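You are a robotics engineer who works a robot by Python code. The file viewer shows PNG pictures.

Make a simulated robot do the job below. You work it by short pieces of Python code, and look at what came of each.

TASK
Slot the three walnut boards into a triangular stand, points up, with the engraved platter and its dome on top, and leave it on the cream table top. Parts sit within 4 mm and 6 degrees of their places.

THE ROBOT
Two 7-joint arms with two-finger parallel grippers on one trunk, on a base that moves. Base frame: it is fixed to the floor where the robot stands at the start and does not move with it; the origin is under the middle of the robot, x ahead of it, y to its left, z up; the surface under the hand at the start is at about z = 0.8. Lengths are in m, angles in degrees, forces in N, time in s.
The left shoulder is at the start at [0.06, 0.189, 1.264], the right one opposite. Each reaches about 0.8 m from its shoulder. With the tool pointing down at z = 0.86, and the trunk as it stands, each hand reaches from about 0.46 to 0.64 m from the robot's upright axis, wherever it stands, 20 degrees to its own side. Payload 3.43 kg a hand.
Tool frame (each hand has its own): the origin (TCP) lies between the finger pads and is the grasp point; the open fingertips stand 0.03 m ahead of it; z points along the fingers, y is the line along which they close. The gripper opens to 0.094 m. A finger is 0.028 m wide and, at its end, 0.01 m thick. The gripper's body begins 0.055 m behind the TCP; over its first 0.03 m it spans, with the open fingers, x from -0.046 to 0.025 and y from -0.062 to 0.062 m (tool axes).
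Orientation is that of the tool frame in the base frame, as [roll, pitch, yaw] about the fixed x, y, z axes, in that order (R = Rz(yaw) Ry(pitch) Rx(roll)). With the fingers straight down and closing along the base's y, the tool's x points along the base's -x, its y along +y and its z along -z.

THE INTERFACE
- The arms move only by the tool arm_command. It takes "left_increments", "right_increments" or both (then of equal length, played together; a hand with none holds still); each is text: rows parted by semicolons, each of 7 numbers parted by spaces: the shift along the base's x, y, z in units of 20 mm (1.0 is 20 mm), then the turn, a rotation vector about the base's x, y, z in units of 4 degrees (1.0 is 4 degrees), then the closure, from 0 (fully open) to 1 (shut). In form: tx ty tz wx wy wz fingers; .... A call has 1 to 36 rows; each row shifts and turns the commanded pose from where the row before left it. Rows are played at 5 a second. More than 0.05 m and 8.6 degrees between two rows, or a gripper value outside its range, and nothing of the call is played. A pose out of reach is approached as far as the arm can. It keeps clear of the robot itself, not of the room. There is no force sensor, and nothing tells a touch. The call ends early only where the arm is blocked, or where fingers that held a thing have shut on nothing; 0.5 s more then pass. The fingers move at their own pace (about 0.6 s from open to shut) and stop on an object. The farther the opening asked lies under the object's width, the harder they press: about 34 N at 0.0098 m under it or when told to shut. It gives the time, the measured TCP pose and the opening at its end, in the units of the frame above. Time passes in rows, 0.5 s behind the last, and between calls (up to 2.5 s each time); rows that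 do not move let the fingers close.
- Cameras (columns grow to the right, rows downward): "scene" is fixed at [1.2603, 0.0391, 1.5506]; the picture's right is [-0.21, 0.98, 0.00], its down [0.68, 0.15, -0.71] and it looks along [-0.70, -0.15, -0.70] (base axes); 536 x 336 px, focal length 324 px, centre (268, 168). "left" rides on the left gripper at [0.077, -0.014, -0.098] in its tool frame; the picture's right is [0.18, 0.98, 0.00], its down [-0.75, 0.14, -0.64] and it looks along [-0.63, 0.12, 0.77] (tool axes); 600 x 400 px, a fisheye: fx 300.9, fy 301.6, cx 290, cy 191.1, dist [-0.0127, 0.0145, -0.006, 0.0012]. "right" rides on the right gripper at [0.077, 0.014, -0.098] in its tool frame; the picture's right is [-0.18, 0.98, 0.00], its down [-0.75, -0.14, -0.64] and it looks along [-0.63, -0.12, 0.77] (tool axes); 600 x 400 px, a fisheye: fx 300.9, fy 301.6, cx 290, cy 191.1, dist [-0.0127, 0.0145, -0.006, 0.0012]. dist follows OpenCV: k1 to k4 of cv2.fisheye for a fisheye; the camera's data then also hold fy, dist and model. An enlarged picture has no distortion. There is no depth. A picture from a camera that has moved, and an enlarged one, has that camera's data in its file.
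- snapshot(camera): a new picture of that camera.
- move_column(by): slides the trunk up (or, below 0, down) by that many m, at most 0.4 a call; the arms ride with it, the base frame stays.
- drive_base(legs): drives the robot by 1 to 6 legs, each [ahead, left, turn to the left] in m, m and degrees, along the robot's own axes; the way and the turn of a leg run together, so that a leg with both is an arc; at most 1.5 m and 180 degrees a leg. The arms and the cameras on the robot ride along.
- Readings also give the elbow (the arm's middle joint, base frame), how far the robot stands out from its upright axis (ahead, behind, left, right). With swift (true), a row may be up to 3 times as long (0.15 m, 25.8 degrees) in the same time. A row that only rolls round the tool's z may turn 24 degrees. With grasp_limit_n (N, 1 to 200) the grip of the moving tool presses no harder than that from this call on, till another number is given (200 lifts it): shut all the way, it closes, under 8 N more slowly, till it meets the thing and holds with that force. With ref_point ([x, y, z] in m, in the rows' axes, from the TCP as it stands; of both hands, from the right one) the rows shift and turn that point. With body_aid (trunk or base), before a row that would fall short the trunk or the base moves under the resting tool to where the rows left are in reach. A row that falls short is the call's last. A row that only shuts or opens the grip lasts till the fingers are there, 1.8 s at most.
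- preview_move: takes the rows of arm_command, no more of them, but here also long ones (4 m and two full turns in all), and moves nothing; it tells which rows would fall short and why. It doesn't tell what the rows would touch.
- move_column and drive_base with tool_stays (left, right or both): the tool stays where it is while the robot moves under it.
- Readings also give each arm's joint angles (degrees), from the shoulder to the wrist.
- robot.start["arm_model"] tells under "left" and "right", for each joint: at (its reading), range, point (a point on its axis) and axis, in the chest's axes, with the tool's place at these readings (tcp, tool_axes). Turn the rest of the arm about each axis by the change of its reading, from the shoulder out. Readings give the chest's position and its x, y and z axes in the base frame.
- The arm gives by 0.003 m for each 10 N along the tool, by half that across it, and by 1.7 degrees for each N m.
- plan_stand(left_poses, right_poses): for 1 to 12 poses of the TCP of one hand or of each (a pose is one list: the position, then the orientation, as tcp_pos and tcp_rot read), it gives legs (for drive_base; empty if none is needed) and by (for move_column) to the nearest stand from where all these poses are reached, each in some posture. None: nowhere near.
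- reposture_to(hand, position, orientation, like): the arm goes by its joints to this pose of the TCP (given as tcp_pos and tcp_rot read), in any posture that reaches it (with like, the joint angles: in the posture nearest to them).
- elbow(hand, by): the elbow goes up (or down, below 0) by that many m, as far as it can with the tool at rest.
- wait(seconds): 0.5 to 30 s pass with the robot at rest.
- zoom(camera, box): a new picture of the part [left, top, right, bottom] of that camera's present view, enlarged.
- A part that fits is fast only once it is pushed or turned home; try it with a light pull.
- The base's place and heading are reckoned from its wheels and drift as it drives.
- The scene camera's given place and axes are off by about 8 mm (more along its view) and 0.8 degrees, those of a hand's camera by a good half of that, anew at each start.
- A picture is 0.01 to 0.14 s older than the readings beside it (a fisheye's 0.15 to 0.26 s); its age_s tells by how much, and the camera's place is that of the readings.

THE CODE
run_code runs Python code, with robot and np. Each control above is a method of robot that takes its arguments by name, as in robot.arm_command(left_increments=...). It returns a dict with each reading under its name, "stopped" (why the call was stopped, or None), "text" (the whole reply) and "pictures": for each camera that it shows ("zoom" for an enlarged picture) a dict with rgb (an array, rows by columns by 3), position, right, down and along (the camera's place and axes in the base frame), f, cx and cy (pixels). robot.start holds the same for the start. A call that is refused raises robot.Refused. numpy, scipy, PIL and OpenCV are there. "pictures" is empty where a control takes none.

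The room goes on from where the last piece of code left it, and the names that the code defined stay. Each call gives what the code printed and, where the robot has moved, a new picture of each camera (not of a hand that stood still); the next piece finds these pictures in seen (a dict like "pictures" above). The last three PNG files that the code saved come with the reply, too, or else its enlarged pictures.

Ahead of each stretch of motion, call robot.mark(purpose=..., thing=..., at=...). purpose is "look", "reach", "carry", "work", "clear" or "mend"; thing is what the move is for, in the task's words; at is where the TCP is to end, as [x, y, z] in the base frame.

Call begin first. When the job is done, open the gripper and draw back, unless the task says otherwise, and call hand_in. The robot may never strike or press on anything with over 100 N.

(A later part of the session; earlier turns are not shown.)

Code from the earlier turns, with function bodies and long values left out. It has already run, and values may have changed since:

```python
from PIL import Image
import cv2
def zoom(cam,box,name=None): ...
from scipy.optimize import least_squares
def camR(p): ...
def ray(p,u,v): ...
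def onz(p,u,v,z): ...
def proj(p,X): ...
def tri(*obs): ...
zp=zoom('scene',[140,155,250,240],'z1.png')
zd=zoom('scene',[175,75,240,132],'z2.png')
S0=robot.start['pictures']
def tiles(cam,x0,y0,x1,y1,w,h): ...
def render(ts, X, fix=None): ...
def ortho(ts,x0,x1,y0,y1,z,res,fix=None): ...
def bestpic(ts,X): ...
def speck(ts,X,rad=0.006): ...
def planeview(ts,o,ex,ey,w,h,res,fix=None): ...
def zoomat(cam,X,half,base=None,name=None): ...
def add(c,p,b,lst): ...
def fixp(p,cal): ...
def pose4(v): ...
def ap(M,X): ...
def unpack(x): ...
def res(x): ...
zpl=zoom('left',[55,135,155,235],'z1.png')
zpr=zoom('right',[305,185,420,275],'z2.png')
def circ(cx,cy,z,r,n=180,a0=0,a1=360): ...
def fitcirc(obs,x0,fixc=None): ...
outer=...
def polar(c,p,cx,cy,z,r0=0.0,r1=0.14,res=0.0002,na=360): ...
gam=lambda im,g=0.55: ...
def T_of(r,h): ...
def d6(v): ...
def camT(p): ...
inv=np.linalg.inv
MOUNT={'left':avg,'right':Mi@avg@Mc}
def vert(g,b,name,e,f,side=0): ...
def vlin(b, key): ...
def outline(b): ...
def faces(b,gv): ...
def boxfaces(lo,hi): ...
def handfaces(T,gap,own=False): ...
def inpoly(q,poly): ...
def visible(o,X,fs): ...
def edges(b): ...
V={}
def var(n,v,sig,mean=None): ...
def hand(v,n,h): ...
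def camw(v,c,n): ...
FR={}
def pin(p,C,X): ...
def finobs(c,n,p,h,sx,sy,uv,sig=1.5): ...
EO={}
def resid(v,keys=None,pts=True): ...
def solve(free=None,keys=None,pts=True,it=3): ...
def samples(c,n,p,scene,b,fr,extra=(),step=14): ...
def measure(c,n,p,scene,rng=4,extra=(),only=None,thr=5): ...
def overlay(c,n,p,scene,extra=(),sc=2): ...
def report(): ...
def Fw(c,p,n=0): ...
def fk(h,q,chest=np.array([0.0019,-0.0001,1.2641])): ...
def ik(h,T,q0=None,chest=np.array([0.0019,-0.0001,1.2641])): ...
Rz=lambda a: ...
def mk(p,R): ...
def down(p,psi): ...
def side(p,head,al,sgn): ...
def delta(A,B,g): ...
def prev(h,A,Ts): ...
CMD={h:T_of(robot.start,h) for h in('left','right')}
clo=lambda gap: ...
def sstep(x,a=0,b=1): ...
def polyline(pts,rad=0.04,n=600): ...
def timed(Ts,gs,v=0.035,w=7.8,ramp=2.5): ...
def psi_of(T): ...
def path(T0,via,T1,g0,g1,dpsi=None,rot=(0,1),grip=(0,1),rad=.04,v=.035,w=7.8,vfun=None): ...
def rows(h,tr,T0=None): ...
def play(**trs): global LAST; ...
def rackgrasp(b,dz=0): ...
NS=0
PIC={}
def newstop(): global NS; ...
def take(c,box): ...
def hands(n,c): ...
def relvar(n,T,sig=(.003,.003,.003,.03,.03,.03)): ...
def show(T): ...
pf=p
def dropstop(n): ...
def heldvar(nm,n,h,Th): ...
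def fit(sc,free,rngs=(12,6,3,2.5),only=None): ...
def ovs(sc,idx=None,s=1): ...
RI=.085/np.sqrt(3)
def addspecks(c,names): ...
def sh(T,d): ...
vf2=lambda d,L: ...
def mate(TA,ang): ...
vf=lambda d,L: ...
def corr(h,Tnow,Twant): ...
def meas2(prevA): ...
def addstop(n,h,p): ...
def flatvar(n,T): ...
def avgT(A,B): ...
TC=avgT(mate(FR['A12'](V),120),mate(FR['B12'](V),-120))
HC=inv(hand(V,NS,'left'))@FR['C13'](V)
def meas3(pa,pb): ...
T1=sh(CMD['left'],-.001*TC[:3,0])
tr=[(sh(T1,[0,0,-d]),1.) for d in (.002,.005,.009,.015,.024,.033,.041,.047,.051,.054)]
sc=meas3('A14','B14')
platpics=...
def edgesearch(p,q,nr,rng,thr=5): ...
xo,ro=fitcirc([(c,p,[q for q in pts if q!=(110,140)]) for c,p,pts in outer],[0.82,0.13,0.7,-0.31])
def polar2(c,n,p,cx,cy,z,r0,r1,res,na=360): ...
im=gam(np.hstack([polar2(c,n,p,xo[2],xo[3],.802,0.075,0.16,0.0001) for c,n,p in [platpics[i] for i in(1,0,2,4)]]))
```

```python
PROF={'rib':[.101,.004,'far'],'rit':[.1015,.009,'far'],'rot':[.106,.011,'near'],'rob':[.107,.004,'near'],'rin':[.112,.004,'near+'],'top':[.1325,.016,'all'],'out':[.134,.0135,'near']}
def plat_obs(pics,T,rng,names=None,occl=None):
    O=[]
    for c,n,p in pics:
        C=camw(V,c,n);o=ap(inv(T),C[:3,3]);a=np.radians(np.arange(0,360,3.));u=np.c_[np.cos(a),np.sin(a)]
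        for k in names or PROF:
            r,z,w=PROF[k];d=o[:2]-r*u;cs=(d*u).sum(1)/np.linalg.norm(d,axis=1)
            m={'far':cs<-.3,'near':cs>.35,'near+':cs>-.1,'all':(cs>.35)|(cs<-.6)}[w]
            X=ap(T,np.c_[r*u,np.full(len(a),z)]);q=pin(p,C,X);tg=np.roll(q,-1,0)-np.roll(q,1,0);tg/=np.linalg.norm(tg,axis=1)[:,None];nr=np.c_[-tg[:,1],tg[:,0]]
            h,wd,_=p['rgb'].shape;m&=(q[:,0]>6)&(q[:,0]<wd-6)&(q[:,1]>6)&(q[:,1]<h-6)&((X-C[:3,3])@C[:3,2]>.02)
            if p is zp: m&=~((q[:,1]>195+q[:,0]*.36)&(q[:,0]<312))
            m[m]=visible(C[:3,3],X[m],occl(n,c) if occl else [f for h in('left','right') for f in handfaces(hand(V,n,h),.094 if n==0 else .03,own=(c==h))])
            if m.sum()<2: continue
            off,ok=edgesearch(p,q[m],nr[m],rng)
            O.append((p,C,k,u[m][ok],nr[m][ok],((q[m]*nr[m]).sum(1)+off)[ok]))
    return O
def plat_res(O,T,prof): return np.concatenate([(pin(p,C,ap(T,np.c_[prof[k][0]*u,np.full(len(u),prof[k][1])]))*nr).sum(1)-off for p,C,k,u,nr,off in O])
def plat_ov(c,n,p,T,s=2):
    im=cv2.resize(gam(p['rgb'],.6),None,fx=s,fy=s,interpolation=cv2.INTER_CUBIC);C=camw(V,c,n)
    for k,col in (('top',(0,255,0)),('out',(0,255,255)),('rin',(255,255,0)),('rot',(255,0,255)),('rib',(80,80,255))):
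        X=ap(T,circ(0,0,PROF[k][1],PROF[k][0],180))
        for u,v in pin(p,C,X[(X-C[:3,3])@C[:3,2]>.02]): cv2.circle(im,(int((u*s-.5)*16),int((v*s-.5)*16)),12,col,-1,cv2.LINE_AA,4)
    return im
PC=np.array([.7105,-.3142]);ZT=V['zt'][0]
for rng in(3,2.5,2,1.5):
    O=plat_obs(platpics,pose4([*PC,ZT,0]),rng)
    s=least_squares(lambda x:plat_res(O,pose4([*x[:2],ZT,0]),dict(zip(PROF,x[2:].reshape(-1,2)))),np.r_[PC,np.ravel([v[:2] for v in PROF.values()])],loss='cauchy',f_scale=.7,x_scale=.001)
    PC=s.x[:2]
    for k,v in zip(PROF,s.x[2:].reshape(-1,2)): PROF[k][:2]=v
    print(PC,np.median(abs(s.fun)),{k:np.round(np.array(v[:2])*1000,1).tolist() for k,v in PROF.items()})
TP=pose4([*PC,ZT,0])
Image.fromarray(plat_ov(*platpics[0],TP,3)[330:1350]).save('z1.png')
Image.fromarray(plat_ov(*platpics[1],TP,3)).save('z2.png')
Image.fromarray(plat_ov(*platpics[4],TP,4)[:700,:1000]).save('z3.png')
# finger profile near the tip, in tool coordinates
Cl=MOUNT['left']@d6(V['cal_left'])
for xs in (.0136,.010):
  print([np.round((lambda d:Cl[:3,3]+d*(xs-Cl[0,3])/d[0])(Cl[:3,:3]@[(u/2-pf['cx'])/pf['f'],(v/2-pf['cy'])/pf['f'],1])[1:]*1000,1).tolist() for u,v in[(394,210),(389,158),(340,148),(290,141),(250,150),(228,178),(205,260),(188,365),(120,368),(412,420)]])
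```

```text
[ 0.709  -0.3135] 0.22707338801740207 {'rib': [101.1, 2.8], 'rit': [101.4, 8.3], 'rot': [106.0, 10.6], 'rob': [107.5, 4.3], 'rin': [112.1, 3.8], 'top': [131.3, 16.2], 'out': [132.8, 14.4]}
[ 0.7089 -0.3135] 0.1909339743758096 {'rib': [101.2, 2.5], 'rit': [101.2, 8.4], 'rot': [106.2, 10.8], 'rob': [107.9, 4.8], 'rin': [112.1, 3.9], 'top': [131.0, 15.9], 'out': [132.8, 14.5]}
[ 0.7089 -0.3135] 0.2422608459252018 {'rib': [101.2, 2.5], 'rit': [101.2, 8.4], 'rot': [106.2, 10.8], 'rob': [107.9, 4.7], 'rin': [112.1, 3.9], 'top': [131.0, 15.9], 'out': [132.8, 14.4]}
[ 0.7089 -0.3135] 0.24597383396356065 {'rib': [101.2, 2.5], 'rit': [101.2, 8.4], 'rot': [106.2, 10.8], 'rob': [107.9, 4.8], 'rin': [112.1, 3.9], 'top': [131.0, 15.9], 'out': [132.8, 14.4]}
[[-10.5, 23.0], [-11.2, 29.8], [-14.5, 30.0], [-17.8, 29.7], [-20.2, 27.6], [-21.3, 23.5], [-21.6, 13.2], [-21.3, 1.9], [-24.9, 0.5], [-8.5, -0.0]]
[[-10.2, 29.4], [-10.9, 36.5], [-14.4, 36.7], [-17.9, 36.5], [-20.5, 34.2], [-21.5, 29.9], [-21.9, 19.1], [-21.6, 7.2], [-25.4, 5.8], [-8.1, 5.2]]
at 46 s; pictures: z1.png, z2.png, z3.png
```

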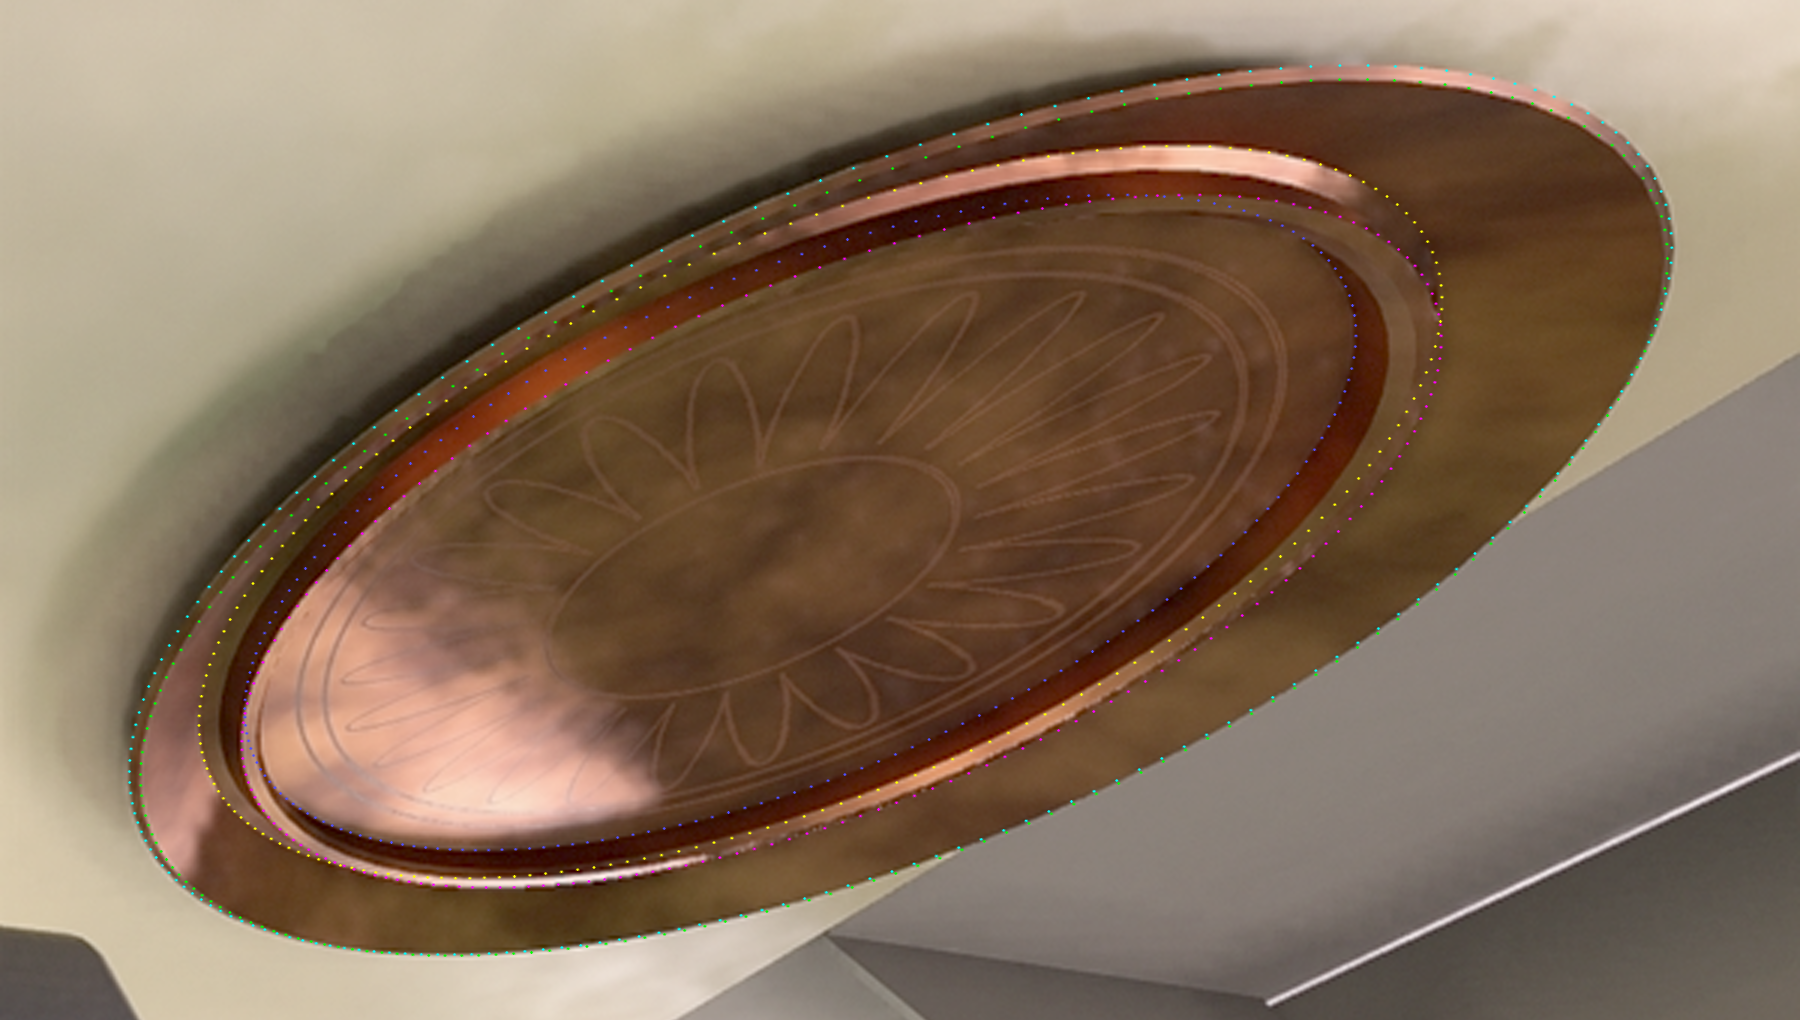

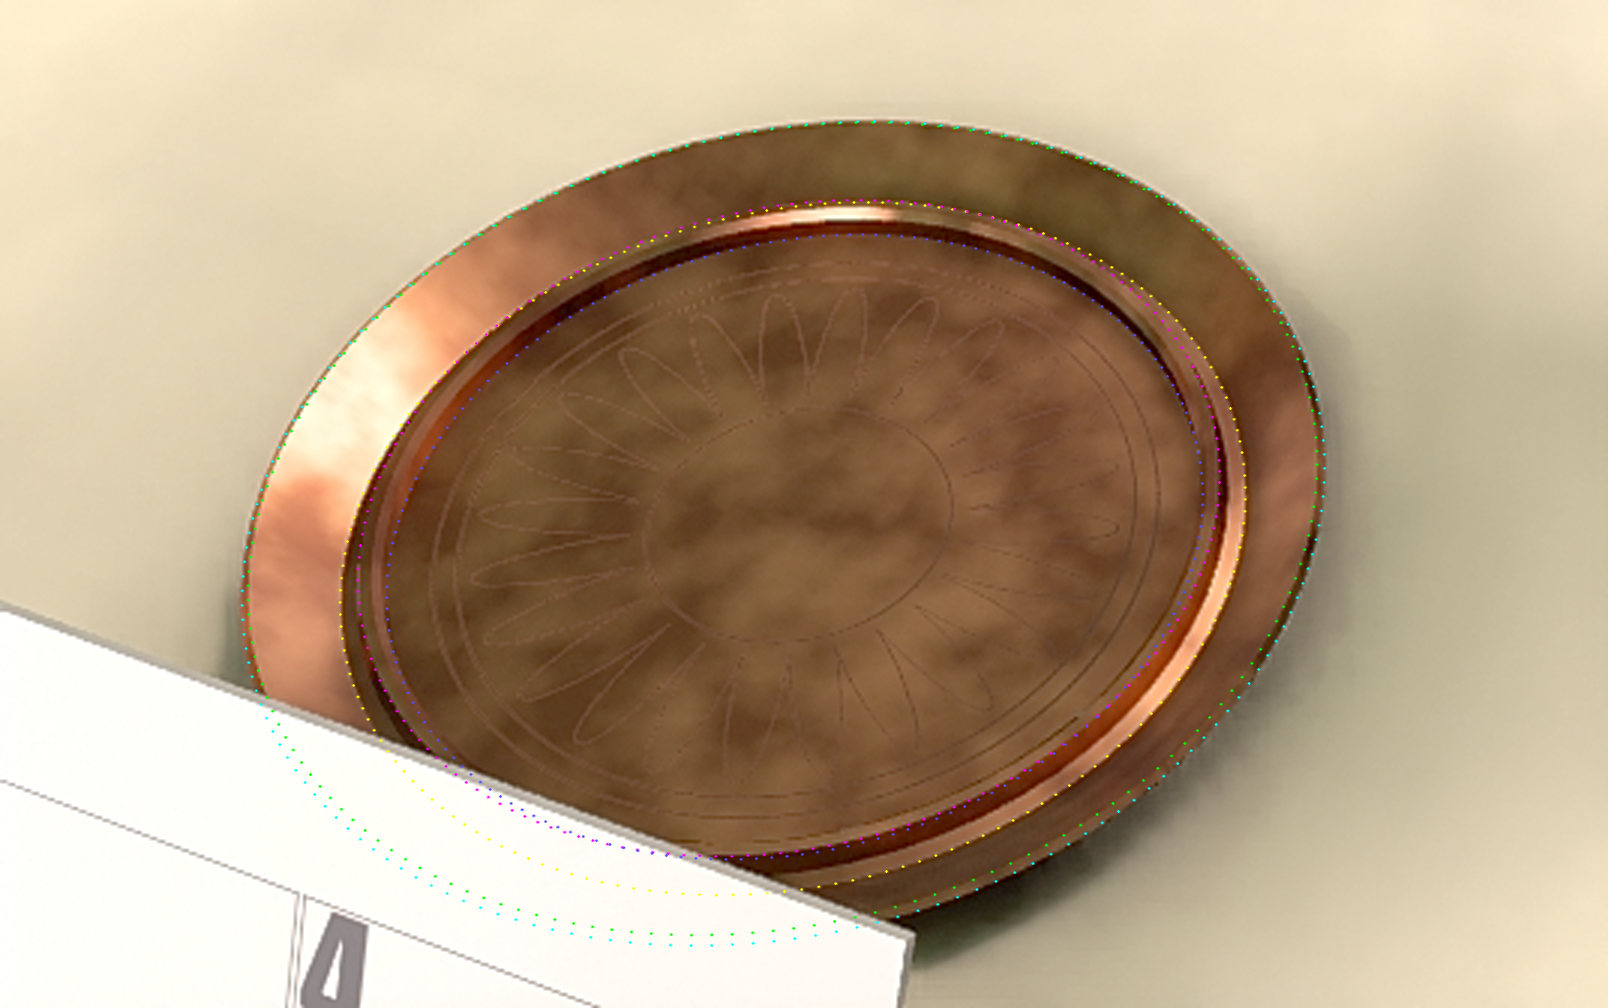

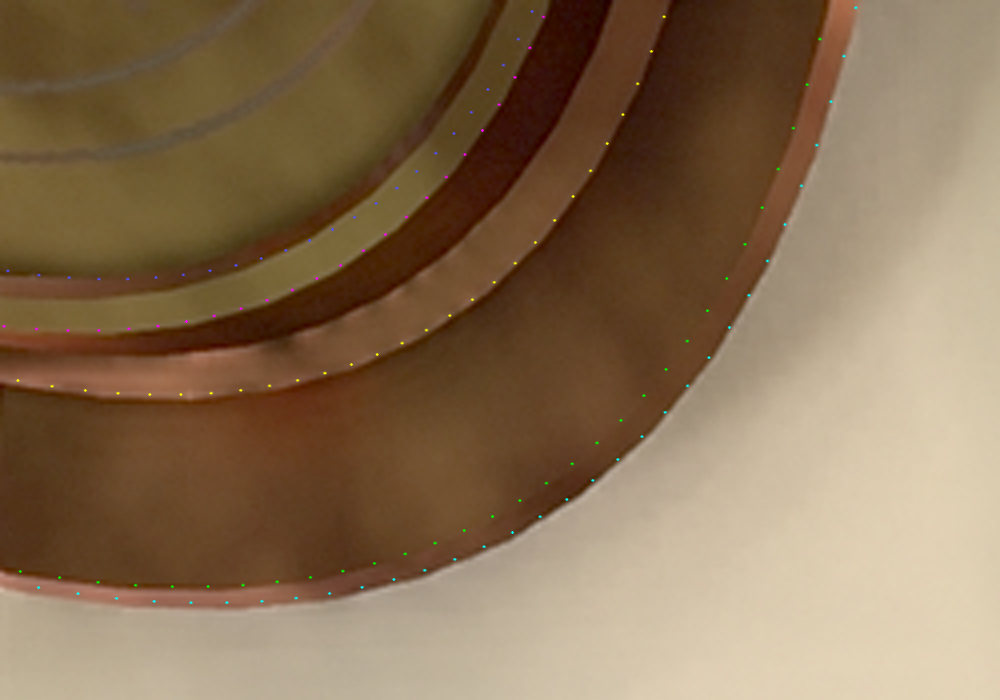

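```python
def standc(n): return np.mean([ap(FR[b+str(n)](V),[RI,0,0]) for b in 'ABC'],0)
SC=standc(15);print(SC)
RG=.1166
def platgrasp(c,ang,z): return down([*(np.array(c[:2])+RG*Rz(ang)[:2,0]),z],ang-90)
Tg=platgrasp(PC,169,ZT+.033);Tp=platgrasp(SC,190,ZT+.09+.033)
Td=down([.2692,-.4314,.935],60);Td2=down([*SC[:2],1.03],80)
for nm,T in dict(g=Tg,gup=sh(Tg,[0,0,.14]),pup=sh(Tp,[0,0,.05]),p=Tp,d=Td,dup=sh(Td,[0,0,.14]),d2up=sh(Td2,[0,0,.05]),d2=Td2).items():
    print(nm,T[:3,3],ik('right',T,[0,60,15,70,0,35,-80]))
prev('right',CMD['right'],[sh(Tg,[0,0,.1]),sh(Tg,[0,0,-.003]),sh(Tg,[0,0,.14]),sh(Tp,[0,0,.05]),Tp,sh(Tp,[0,0,.08]),sh(Td,[0,0,.06]),Td,sh(Td,[0,0,.14]),sh(Td2,[0,0,.05]),Td2])
# dome knob profile from the scene picture
K=np.array([.2692,-.4314]);ps=Fw('scene',zd);nv=np.r_[ps['position'][:2]-K,0];nv/=np.linalg.norm(nv)
for nm,uv in dict(top=(244,46),tl=(227,63),tr=(266,60),bl=(228,77),br=(269,74),nl=(241,97),nr=(262,96),fl=(232,107),fr=(275,104),dl=(119,215),dr=(415,205)).items():
    o,d=ray(ps,*uv);X=o+d*((np.r_[K,0]-o)@nv)/(d@nv);print(nm,round(np.linalg.norm(X[:2]-K)*1000,1),round((X[2]-ZT)*1000,1))
for uv in[(262,304),(180,290),(350,285),(400,247),(135,255)]: print(np.linalg.norm(onz(ps,*uv,ZT)[:2]-K))
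Image.fromarray(zd['rgb'][30:130,200:310]).resize((880,800),Image.BICUBIC).save('z1.png')
```

```text
[ 0.5215 -0.0299  0.8   ]
g [ 0.5945 -0.2912  0.833 ] (array([ 11., 103.,  -5.,  29.,   0.,  53., -90.]), 0.0)
gup [ 0.5945 -0.2912  0.973 ] (array([ 11.,  71.,   5.,  53.,   0.,  51., -90.]), 0.0)
pup [ 0.4067 -0.0501  0.973 ] (array([-22.,  39.,  26.,  98.,   0.,  18., -79.]), 0.0)
p [ 0.4067 -0.0501  0.923 ] (array([-22.,  46.,  28.,  92.,   0.,  13., -79.]), 0.0)
d [ 0.2692 -0.4314  0.935 ] (array([  49.,   39.,   32.,  103.,   -0.,    5., -109.]), 0.0)
dup [ 0.2692 -0.4314  1.075 ] (array([  49.,   19.,   22.,  116.,   -0.,   24., -109.]), 0.0)
d2up [ 0.5215 -0.0299  1.08  ] (array([-19.,  45.,  11.,  76.,   0.,  48., -61.]), 0.0)
d2 [ 0.5215 -0.0299  1.03  ] (array([-19.,  50.,  13.,  75.,   0.,  43., -61.]), 0.0)
right hand would fall short: row 4, 5, 6, 10, 11 (row 4: the arm would meet the other arm; short by 0.022 m and 1.0 degrees; no clear posture reaches the last pose from here; it does with the base 0.071 m ahead and 0.071 to the left; with body_aid the robot looks for a place from which the rows are in reach)
top 0.3 127.5
tl 12.5 117.0
tr 11.9 116.0
bl 13.3 107.1
br 12.5 105.9
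nl 7.3 91.8
nr 6.0 90.7
fl 13.9 85.3
fr 13.4 83.8
dl 98.5 14.6
dr 97.5 -7.0
0.09877507786206308
0.0964455425825277
0.09968729332723528
0.09761317760242617
0.09547233846654625
at 46 s; pictures: scene, z1.png
```

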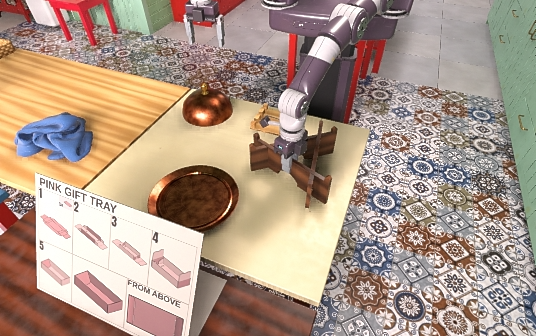

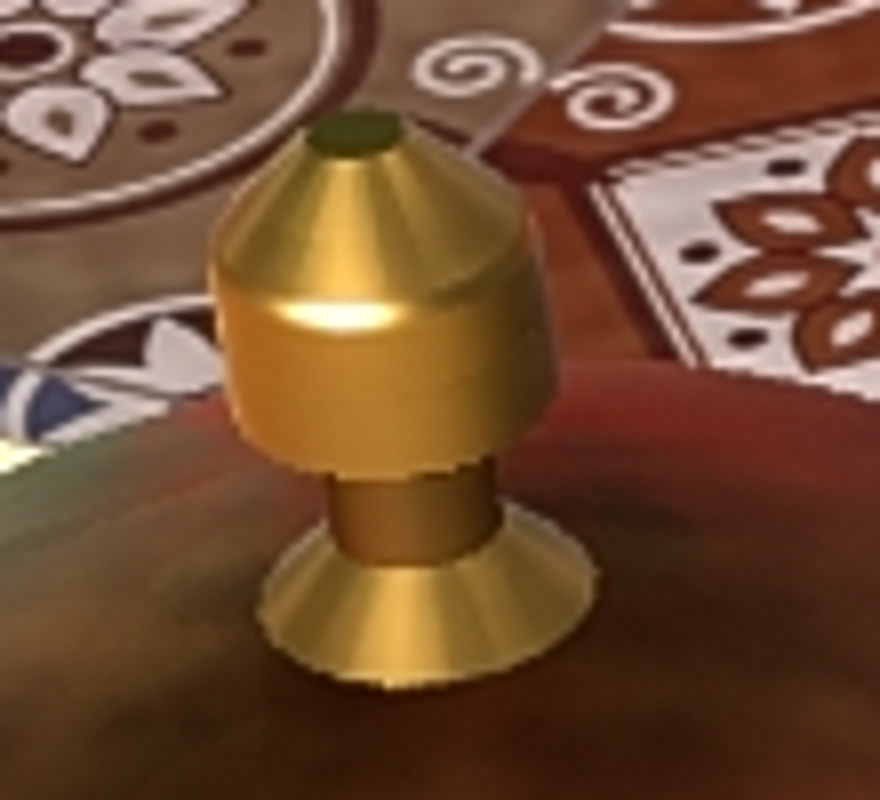

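```python
TL=down([.36,.17,1.06],0)
robot.mark(purpose='clear',thing='triangular stand',at=list(TL[:3,3]))
T1=sh(CMD['left'],[0,0,.0025])
r=play(left=[(T1,1.),(T1,clo(.042))])
assert r['left_finger_gap']>.03
tr=path(T1,[T1[:3,3]+[-.006,.003,.12]],TL,clo(.042),0,dpsi=-60,rot=(.28,1),grip=(.3,.9),rad=[.04],vfun=vf2)
r=play(left=tr)
Th=sh(Tg,[0,0,.02])
robot.mark(purpose='reach',thing='engraved platter',at=list(Tg[:3,3]))
tr=path(CMD['right'],[Th[:3,3]+[0,0,.1]],Th,0,clo(.046),dpsi=79,rot=(0,.8),grip=(.1,.8),rad=[.085],vfun=vf2)
r=play(right=tr+[tr[-1]]*2)
newstop()
for b in 'ABC': flatvar(b+'16',FR[b+'15'](V))
sc=[(b,b+'16') for b in 'ABC']
```

```text
left 2 rows; stopped None pos [ 0.564  -0.0542  0.875 ] err mm [-0.9233  0.4768  1.8204] deg [ 0.0118 -0.1621 -0.0389] gap 0.0419 q [-25.7, 96.5, -5.2, 33.8, 0.1, 54.9, 85.4] chest [0.0027, -0.0025, 1.2633] t 46.6
left 16 rows; stopped None pos [0.3568 0.1702 1.0626] err mm [-3.2  0.2  2.6] deg [-0.0003  0.2     0.2   ] gap 0.094 q [-3.4, 22.5, 15.9, 125.2, 0.3, 16.5, 3.4] chest [-0.0, -0.0012, 1.2677] t 50.9
right 20 rows; stopped None pos [ 0.5924 -0.2898  0.8534] err mm [-2.0718  1.4141  0.424 ] deg [ 0.1175  0.0787 -0.3999] gap 0.047 q [10.7, 94.9, -2.6, 39.0, 0.2, 48.7, -89.5] chest [0.003, 0.0005, 1.2663] t 55.8
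stop 16 left [0.3566 0.172  1.0628] err [-3.3554  1.9634  2.8279] [0.0811 0.2718 0.3173]
stop 16 right [ 0.5949 -0.289   0.854 ] err [0.4364 2.2609 1.0143] [-0.0963  0.1131 -0.3549]
at 56 s; pictures: scene, right, left
```

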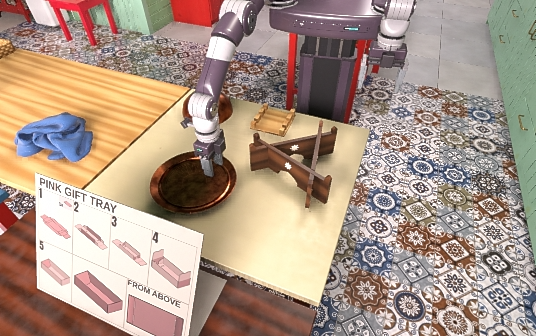

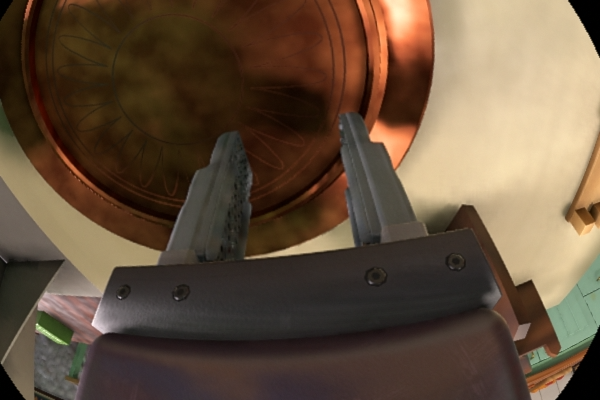

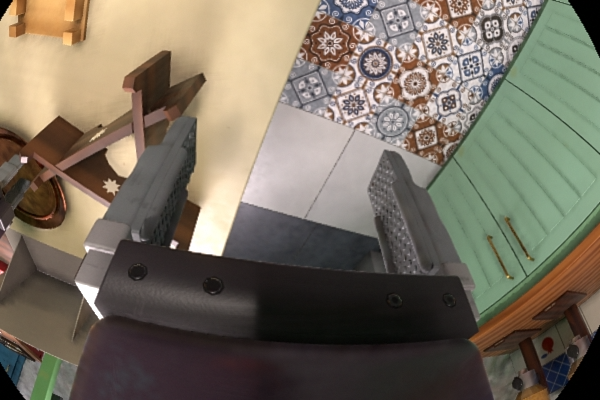

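```python
def measure_plat(c,n,p,fr,rng,names=None,sc=()):
    gv=np.r_[V['g'],1];oc=lambda n,c:hands(n,c)+[ap(FR[f_](V),f) for b_,f_ in sc for f in faces(b_,gv)]+([SIGN] if c=='scene' else [])
    O=plat_obs([(c,n,p)],FR[fr](V),rng,names,oc);key=(id(p),fr);EO.pop(key,None)
    if not O or sum(len(o[3]) for o in O)<3: return []
    X=np.vstack([np.c_[PROF[k][0]*u,np.full(len(u),PROF[k][1])] for _,_,k,u,_,_ in O]);M=np.zeros((len(X),3,len(gv)));M[:,:,-1]=X
    EO[key]=(c,n,p,fr,M,np.vstack([o[4] for o in O]),np.concatenate([o[5] for o in O]),1.0);return [key]
ps0=Fw('scene',S0['scene']);SIGN=np.array([ps0['position']+.3*camR(ps0)@[(u-268)/324.5,(v-168)/324.5,1] for u,v in[(33,171),(205,230),(190,340),(33,300)]])
def fitp(fr,sc,free,rngs=(14,7,3,2)):
    for rng in rngs:
        ks=[k for c,p in PIC[NS] for k in measure_plat(c,NS,p,fr,rng,['out'] if rng>10 else None,sc)]
        T=FR[fr](V);disc=[ap(T,circ(0,0,.014,.134,24)),ap(T,circ(0,0,.0005,.114,24))]
        ks+=[k for c,p in PIC[NS] for k in measure(c,NS,p,sc,rng,hands(NS,c)+disc)]
        q=solve([f'n_{NS}_left',f'n_{NS}_right']+free,ks,False,it=2)
    print('fit',q,[ (EO[k][0][0],EO[k][3],len(EO[k][6]),round(float(np.median(np.abs(resid(V,[k],False)))),2)) for k in ks])
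    for h in('left','right'): n=f'n_{NS}_{h}';print(n,V[n][:3]*1000,np.degrees(V[n][3:]))
    for f in free: print(f,show(FR[f](V)))
flatvar('P16',TP)
take('right',[40,0,440,260]);take('scene',[140,135,260,215]);take('left',[20,40,220,240]);take('scene',[238,112,345,205]);take('right',[200,40,440,260]);take('right',[440,195,570,360])
fitp('P16',sc,['P16','A16','B16','C16'])
Hn=hand(V,NS,'right');print('hand',show(Hn));print('platter in hand',show(inv(Hn)@FR['P16'](V)))
SC=standc(16);print(SC)
for i in range(3): Image.fromarray(plat_ov(PIC[NS][[0,1,4][i]][0],NS,PIC[NS][[0,1,4][i]][1],FR['P16'](V))).save(f'z{i+1}.png')
```

```text
fit (767, 0.21, 0.003) [('r', 'P16', 17, 0.82), ('s', 'P16', 70, 0.61), ('l', 'P16', 87, 0.87), ('s', 'P16', 13, 0.95), ('s', 'A16', 39, 0.2), ('s', 'C16', 9, 0.19), ('l', 'A16', 91, 0.16), ('l', 'B16', 47, 0.1), ('l', 'C16', 69, 0.15), ('s', 'A16', 115, 0.16), ('s', 'B16', 83, 0.3), ('s', 'C16', 95, 0.18), ('r', 'B16', 26, 0.08), ('r', 'C16', 6, 0.28)]
n_16_left [ 0.1647 -1.5101 -0.4676] [0.0516 0.0344 0.11  ]
n_16_right [ 0.8212 -0.1587  0.6932] [-0.0219 -0.154  -0.1417]
P16 [ 702.5277 -324.1972  799.976 ] rpy [0.     0.     0.8786]
A16 [478.7185 -54.4744 799.976 ] rpy [ 0.      0.     30.0977]
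B16 [521.4252  19.0357 799.976 ] rpy [  0.       0.     -90.1211]
C16 [564.342  -54.4059 799.976 ] rpy [  0.       0.     149.8406]
hand [ 594.9006 -289.7907  853.2986] rpy [ 179.8858    0.0379 -101.2133]
platter in hand [  12.8556 -112.3693   53.0901] rpy [ 179.939     0.1038 -102.092 ]
[ 0.5215 -0.0299  0.8   ]
at 56 s; pictures: z1.png, z2.png, z3.png
```

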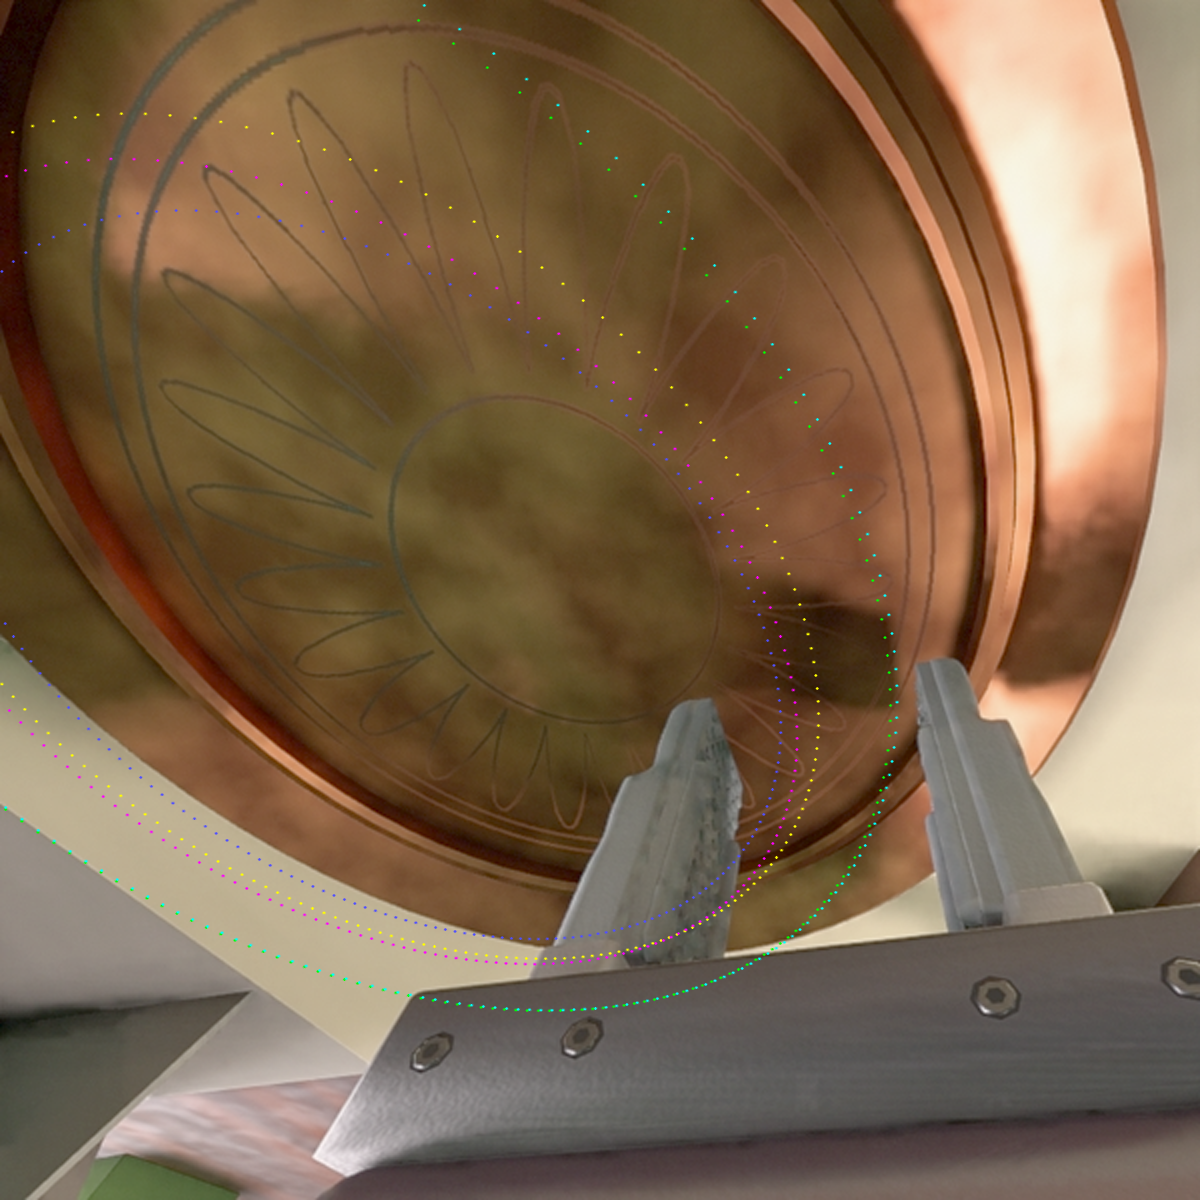

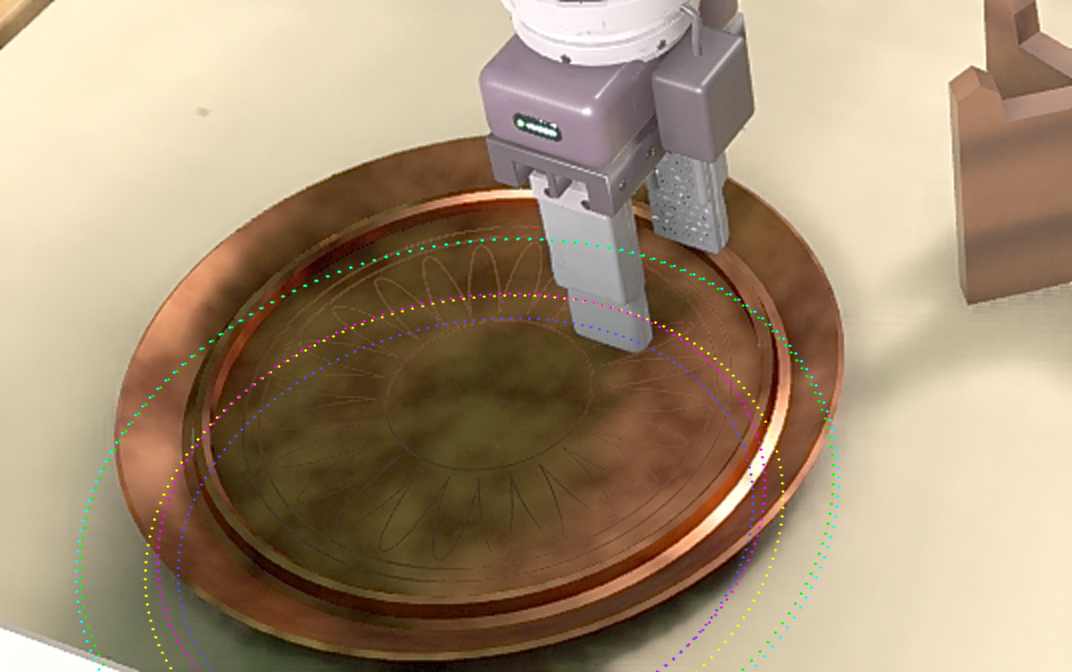

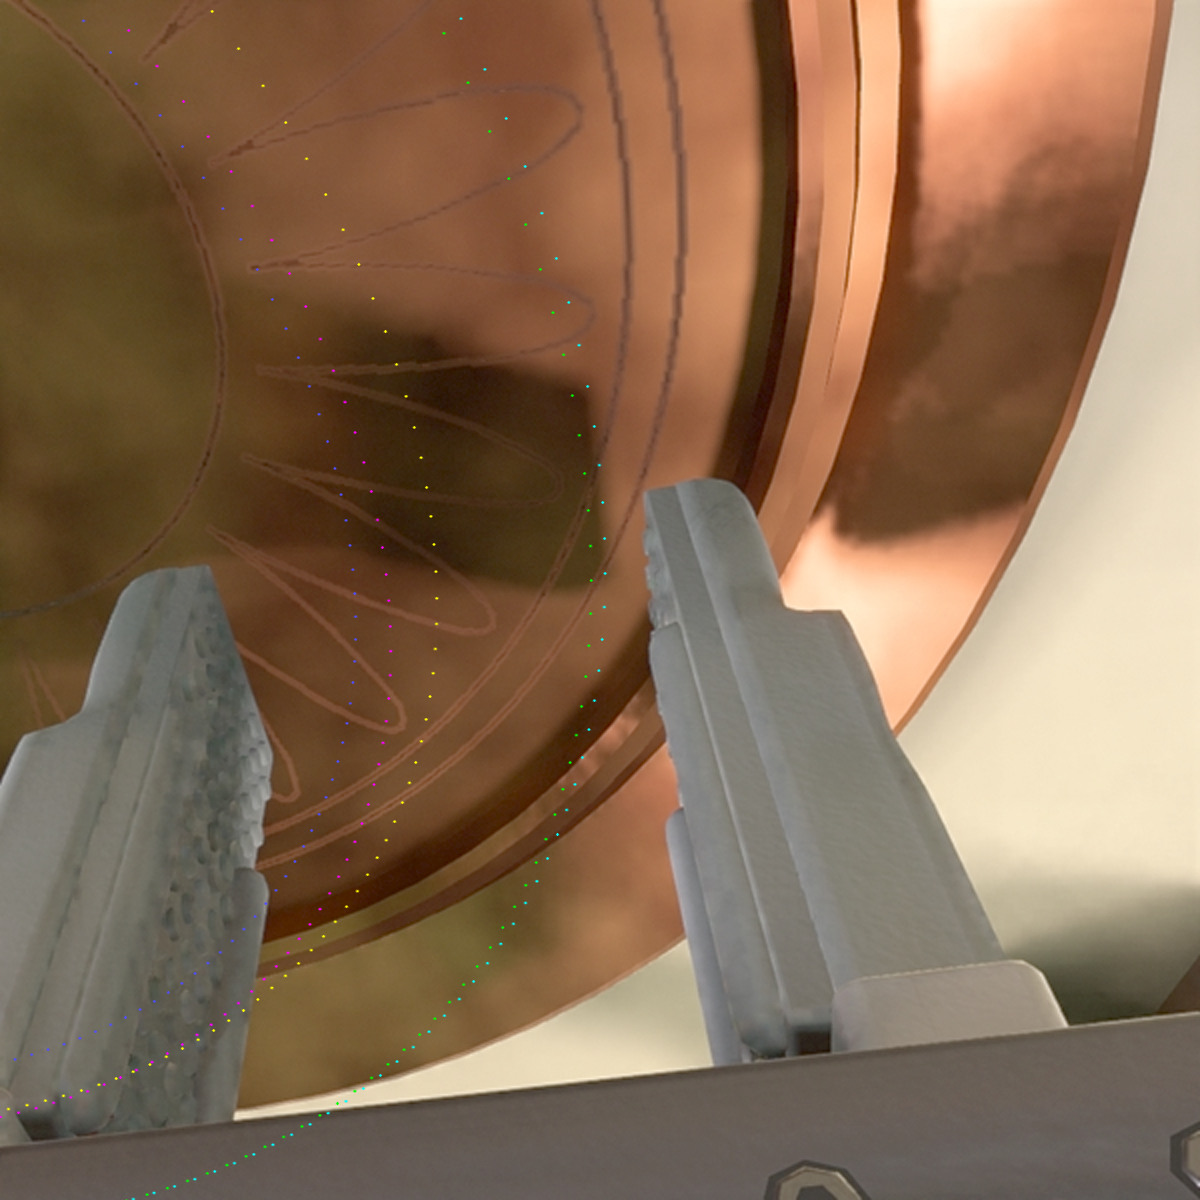

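```python
pz=PIC[NS][1][1]
xo,ro=fitcirc([('scene',pz,[(57.5,213),(422,170),(150,96),(380,101)])],[0.8144,0.133,0.65,-0.33]);
pts=np.array([onz(Fw('scene',pz),u,v,ZT+.0148)[:2] for u,v in[(57.5,213),(422,170),(150,99),(380,103),(207,330)]])
c0=least_squares(lambda c:np.linalg.norm(pts-c,axis=1)-.1325,[.65,-.33]);print(c0.x,c0.fun)
flatvar('P16',pose4([*c0.x,ZT,0]));V['n_16_right'][:]=0
fitp('P16',sc,['P16','A16','B16','C16'])
Hn=hand(V,NS,'right');print('hand',show(Hn));print('platter in hand',show(inv(Hn)@FR['P16'](V)));print('moved',FR['P16'](V)[:2,3]-PC)
now=robot.snapshot(camera='scene')['pictures']['scene']['rgb']
Image.fromarray(np.vstack([np.hstack([S0['scene']['rgb'],now]),np.hstack([cv2.absdiff(S0['scene']['rgb'],now),PIC[15][1][1]['rgb']])])).resize((1608,1008)).save('z3.png')
for i in range(2): Image.fromarray(plat_ov(PIC[NS][i][0],NS,PIC[NS][i][1],FR['P16'](V))).save(f'z{i+1}.png')
```

```text
[ 0.6453 -0.3389] [ 0.0004  0.0004 -0.0014 -0.0015 -0.002 ]
fit (1368, 0.17, 0.001) [('r', 'P16', 176, 0.22), ('s', 'P16', 311, 0.21), ('l', 'P16', 182, 0.03), ('s', 'P16', 70, 0.22), ('r', 'P16', 49, 0.16), ('s', 'A16', 39, 0.19), ('s', 'C16', 9, 0.2), ('l', 'A16', 91, 0.13), ('l', 'B16', 47, 0.06), ('l', 'C16', 69, 0.14), ('s', 'A16', 115, 0.17), ('s', 'B16', 83, 0.3), ('s', 'C16', 94, 0.18), ('r', 'B16', 27, 0.05), ('r', 'C16', 6, 0.26)]
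n_16_left [ 0.1401 -1.4451 -0.3445] [0.0591 0.0033 0.142 ]
n_16_right [1.0027 0.1362 1.0223] [ 0.0015 -0.2374 -0.0793]
P16 [ 642.9171 -339.8182  799.976 ] rpy [ 0.      0.     -1.1115]
A16 [478.7074 -54.4801 799.976 ] rpy [ 0.      0.     30.0755]
B16 [521.4503  19.0589 799.976 ] rpy [  0.       0.     -90.1325]
C16 [564.2946 -54.4606 799.976 ] rpy [  0.       0.     149.8375]
hand [ 594.5751 -289.9112  852.9702] rpy [ 179.9093    0.1211 -101.2759]
platter in hand [ 39.6032 -57.251   52.82  ] rpy [ 179.8647    0.0679 -100.1643]
moved [-0.066  -0.0264]
at 56 s; pictures: z3.png, z1.png, z2.png
```

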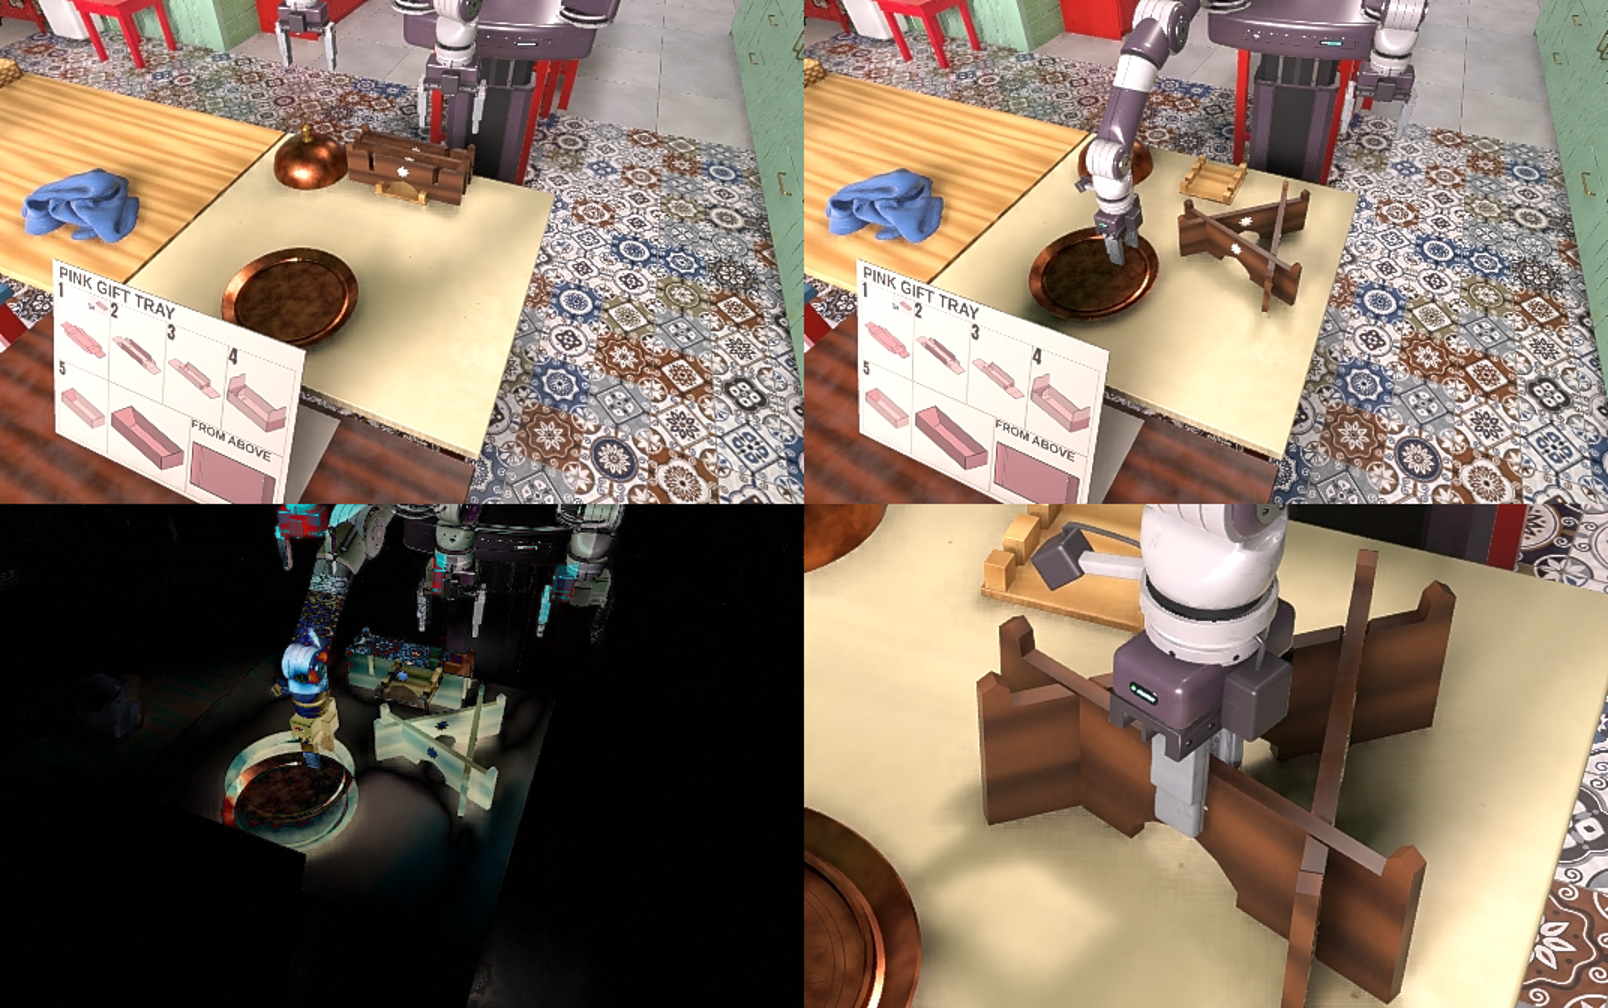

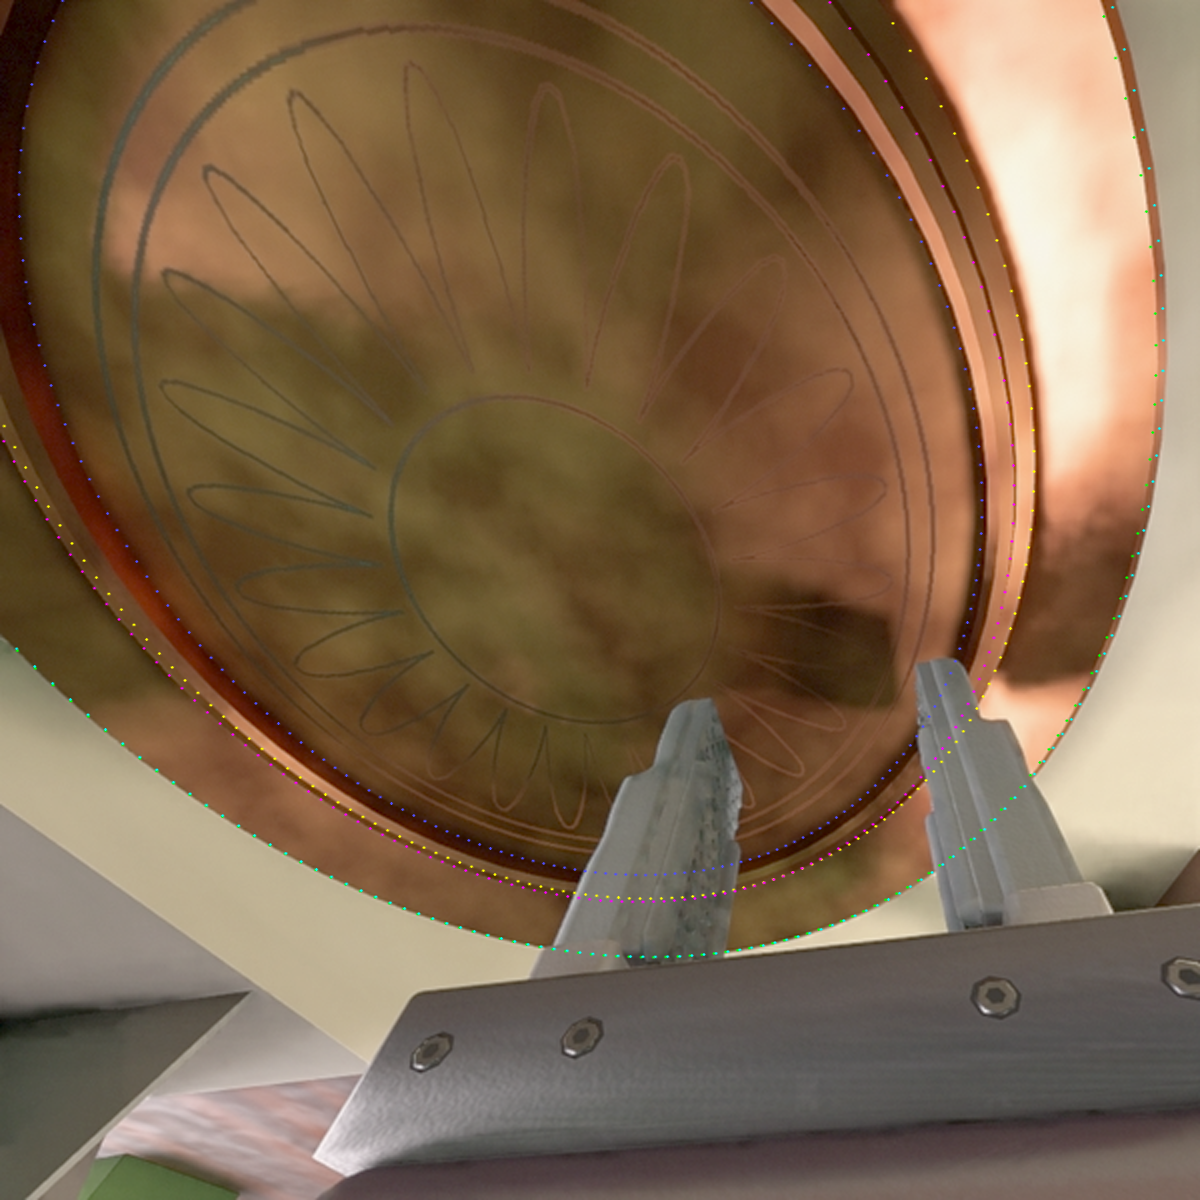

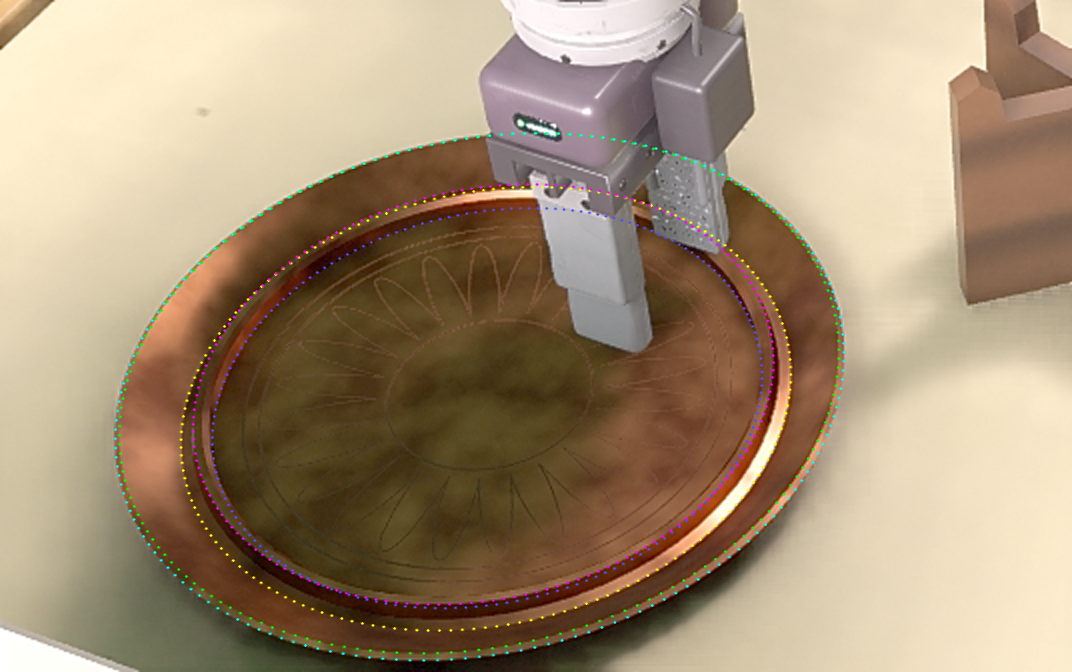

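```python
PC=FR['P16'](V)[:2,3]
Tg=platgrasp(PC,169,ZT+.0335)
robot.mark(purpose='reach',thing='engraved platter',at=list(Tg[:3,3]))
tr=path(CMD['right'],[Tg[:3,3]+[0,0,.028]],Tg,clo(.046),clo(.046),rad=[.009],vfun=lambda d,L:np.minimum(.025,.005+.25*(L-d)))
r=play(right=tr+[tr[-1]]*2)
newstop()
flatvar('P17',FR['P16'](V))
def platlook():
    take('right',[20,0,400,260]);take('scene',[140,135,260,215]);take('left',[20,40,220,240]);take('right',[200,40,400,240]);take('right',[300,130,560,330]);take('right',[20,0,380,10])
platlook()
fitp('P17',sc,['P17'])
Hn=hand(V,NS,'right');print('hand',show(Hn));print('platter in hand',show(inv(Hn)@FR['P17'](V)))
def pov(fr,idx):
    for j,i in enumerate(idx): Image.fromarray(plat_ov(PIC[NS][i][0],NS,PIC[NS][i][1],FR[fr](V))).save(f'z{j+1}.png')
pov('P17',[3,1])
```

```text
right 12 rows; stopped None pos [ 0.5256 -0.3162  0.834 ] err mm [-2.8593  1.3699  0.524 ] deg [ 0.1175  0.0788 -0.2999] gap 0.047 q [15.3, 81.1, 9.1, 59.4, 0.2, 30.4, -94.2] chest [0.0029, 0.0004, 1.2663] t 58.3
stop 17 left [0.3566 0.1718 1.0628] err [-3.3557  1.7684  2.8285] [0.0858 0.2724 0.3151]
stop 17 right [ 0.5264 -0.3159  0.8339] err [-2.0314  1.6883  0.4613] [ 0.0263  0.1302 -0.2353]
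fit (1133, 0.21, 0.001) [('r', 'P17', 172, 0.26), ('s', 'P17', 341, 0.24), ('l', 'P17', 205, 0.01), ('r', 'P17', 45, 0.52), ('r', 'P17', 116, 0.25), ('s', 'A16', 38, 0.17), ('s', 'C16', 9, 0.19), ('l', 'A16', 91, 0.15), ('l', 'B16', 46, 0.07), ('l', 'C16', 70, 0.13)]
n_17_left [ 0.188  -1.3565 -0.4018] [0.0554 0.0009 0.1388]
n_17_right [ 0.3545 -0.8174  0.1191] [ 0.0418 -0.0943  0.0126]
P17 [ 642.8583 -339.8186  799.976 ] rpy [0.     0.     1.1071]
hand [ 527.1603 -316.3885  833.8164] rpy [ 179.909     0.095  -101.2481]
platter in hand [   0.4684 -118.0995   33.6521] rpy [ 179.8878    0.0686 -102.3552]
at 58 s; pictures: scene, right, z1.png, z2.png
```

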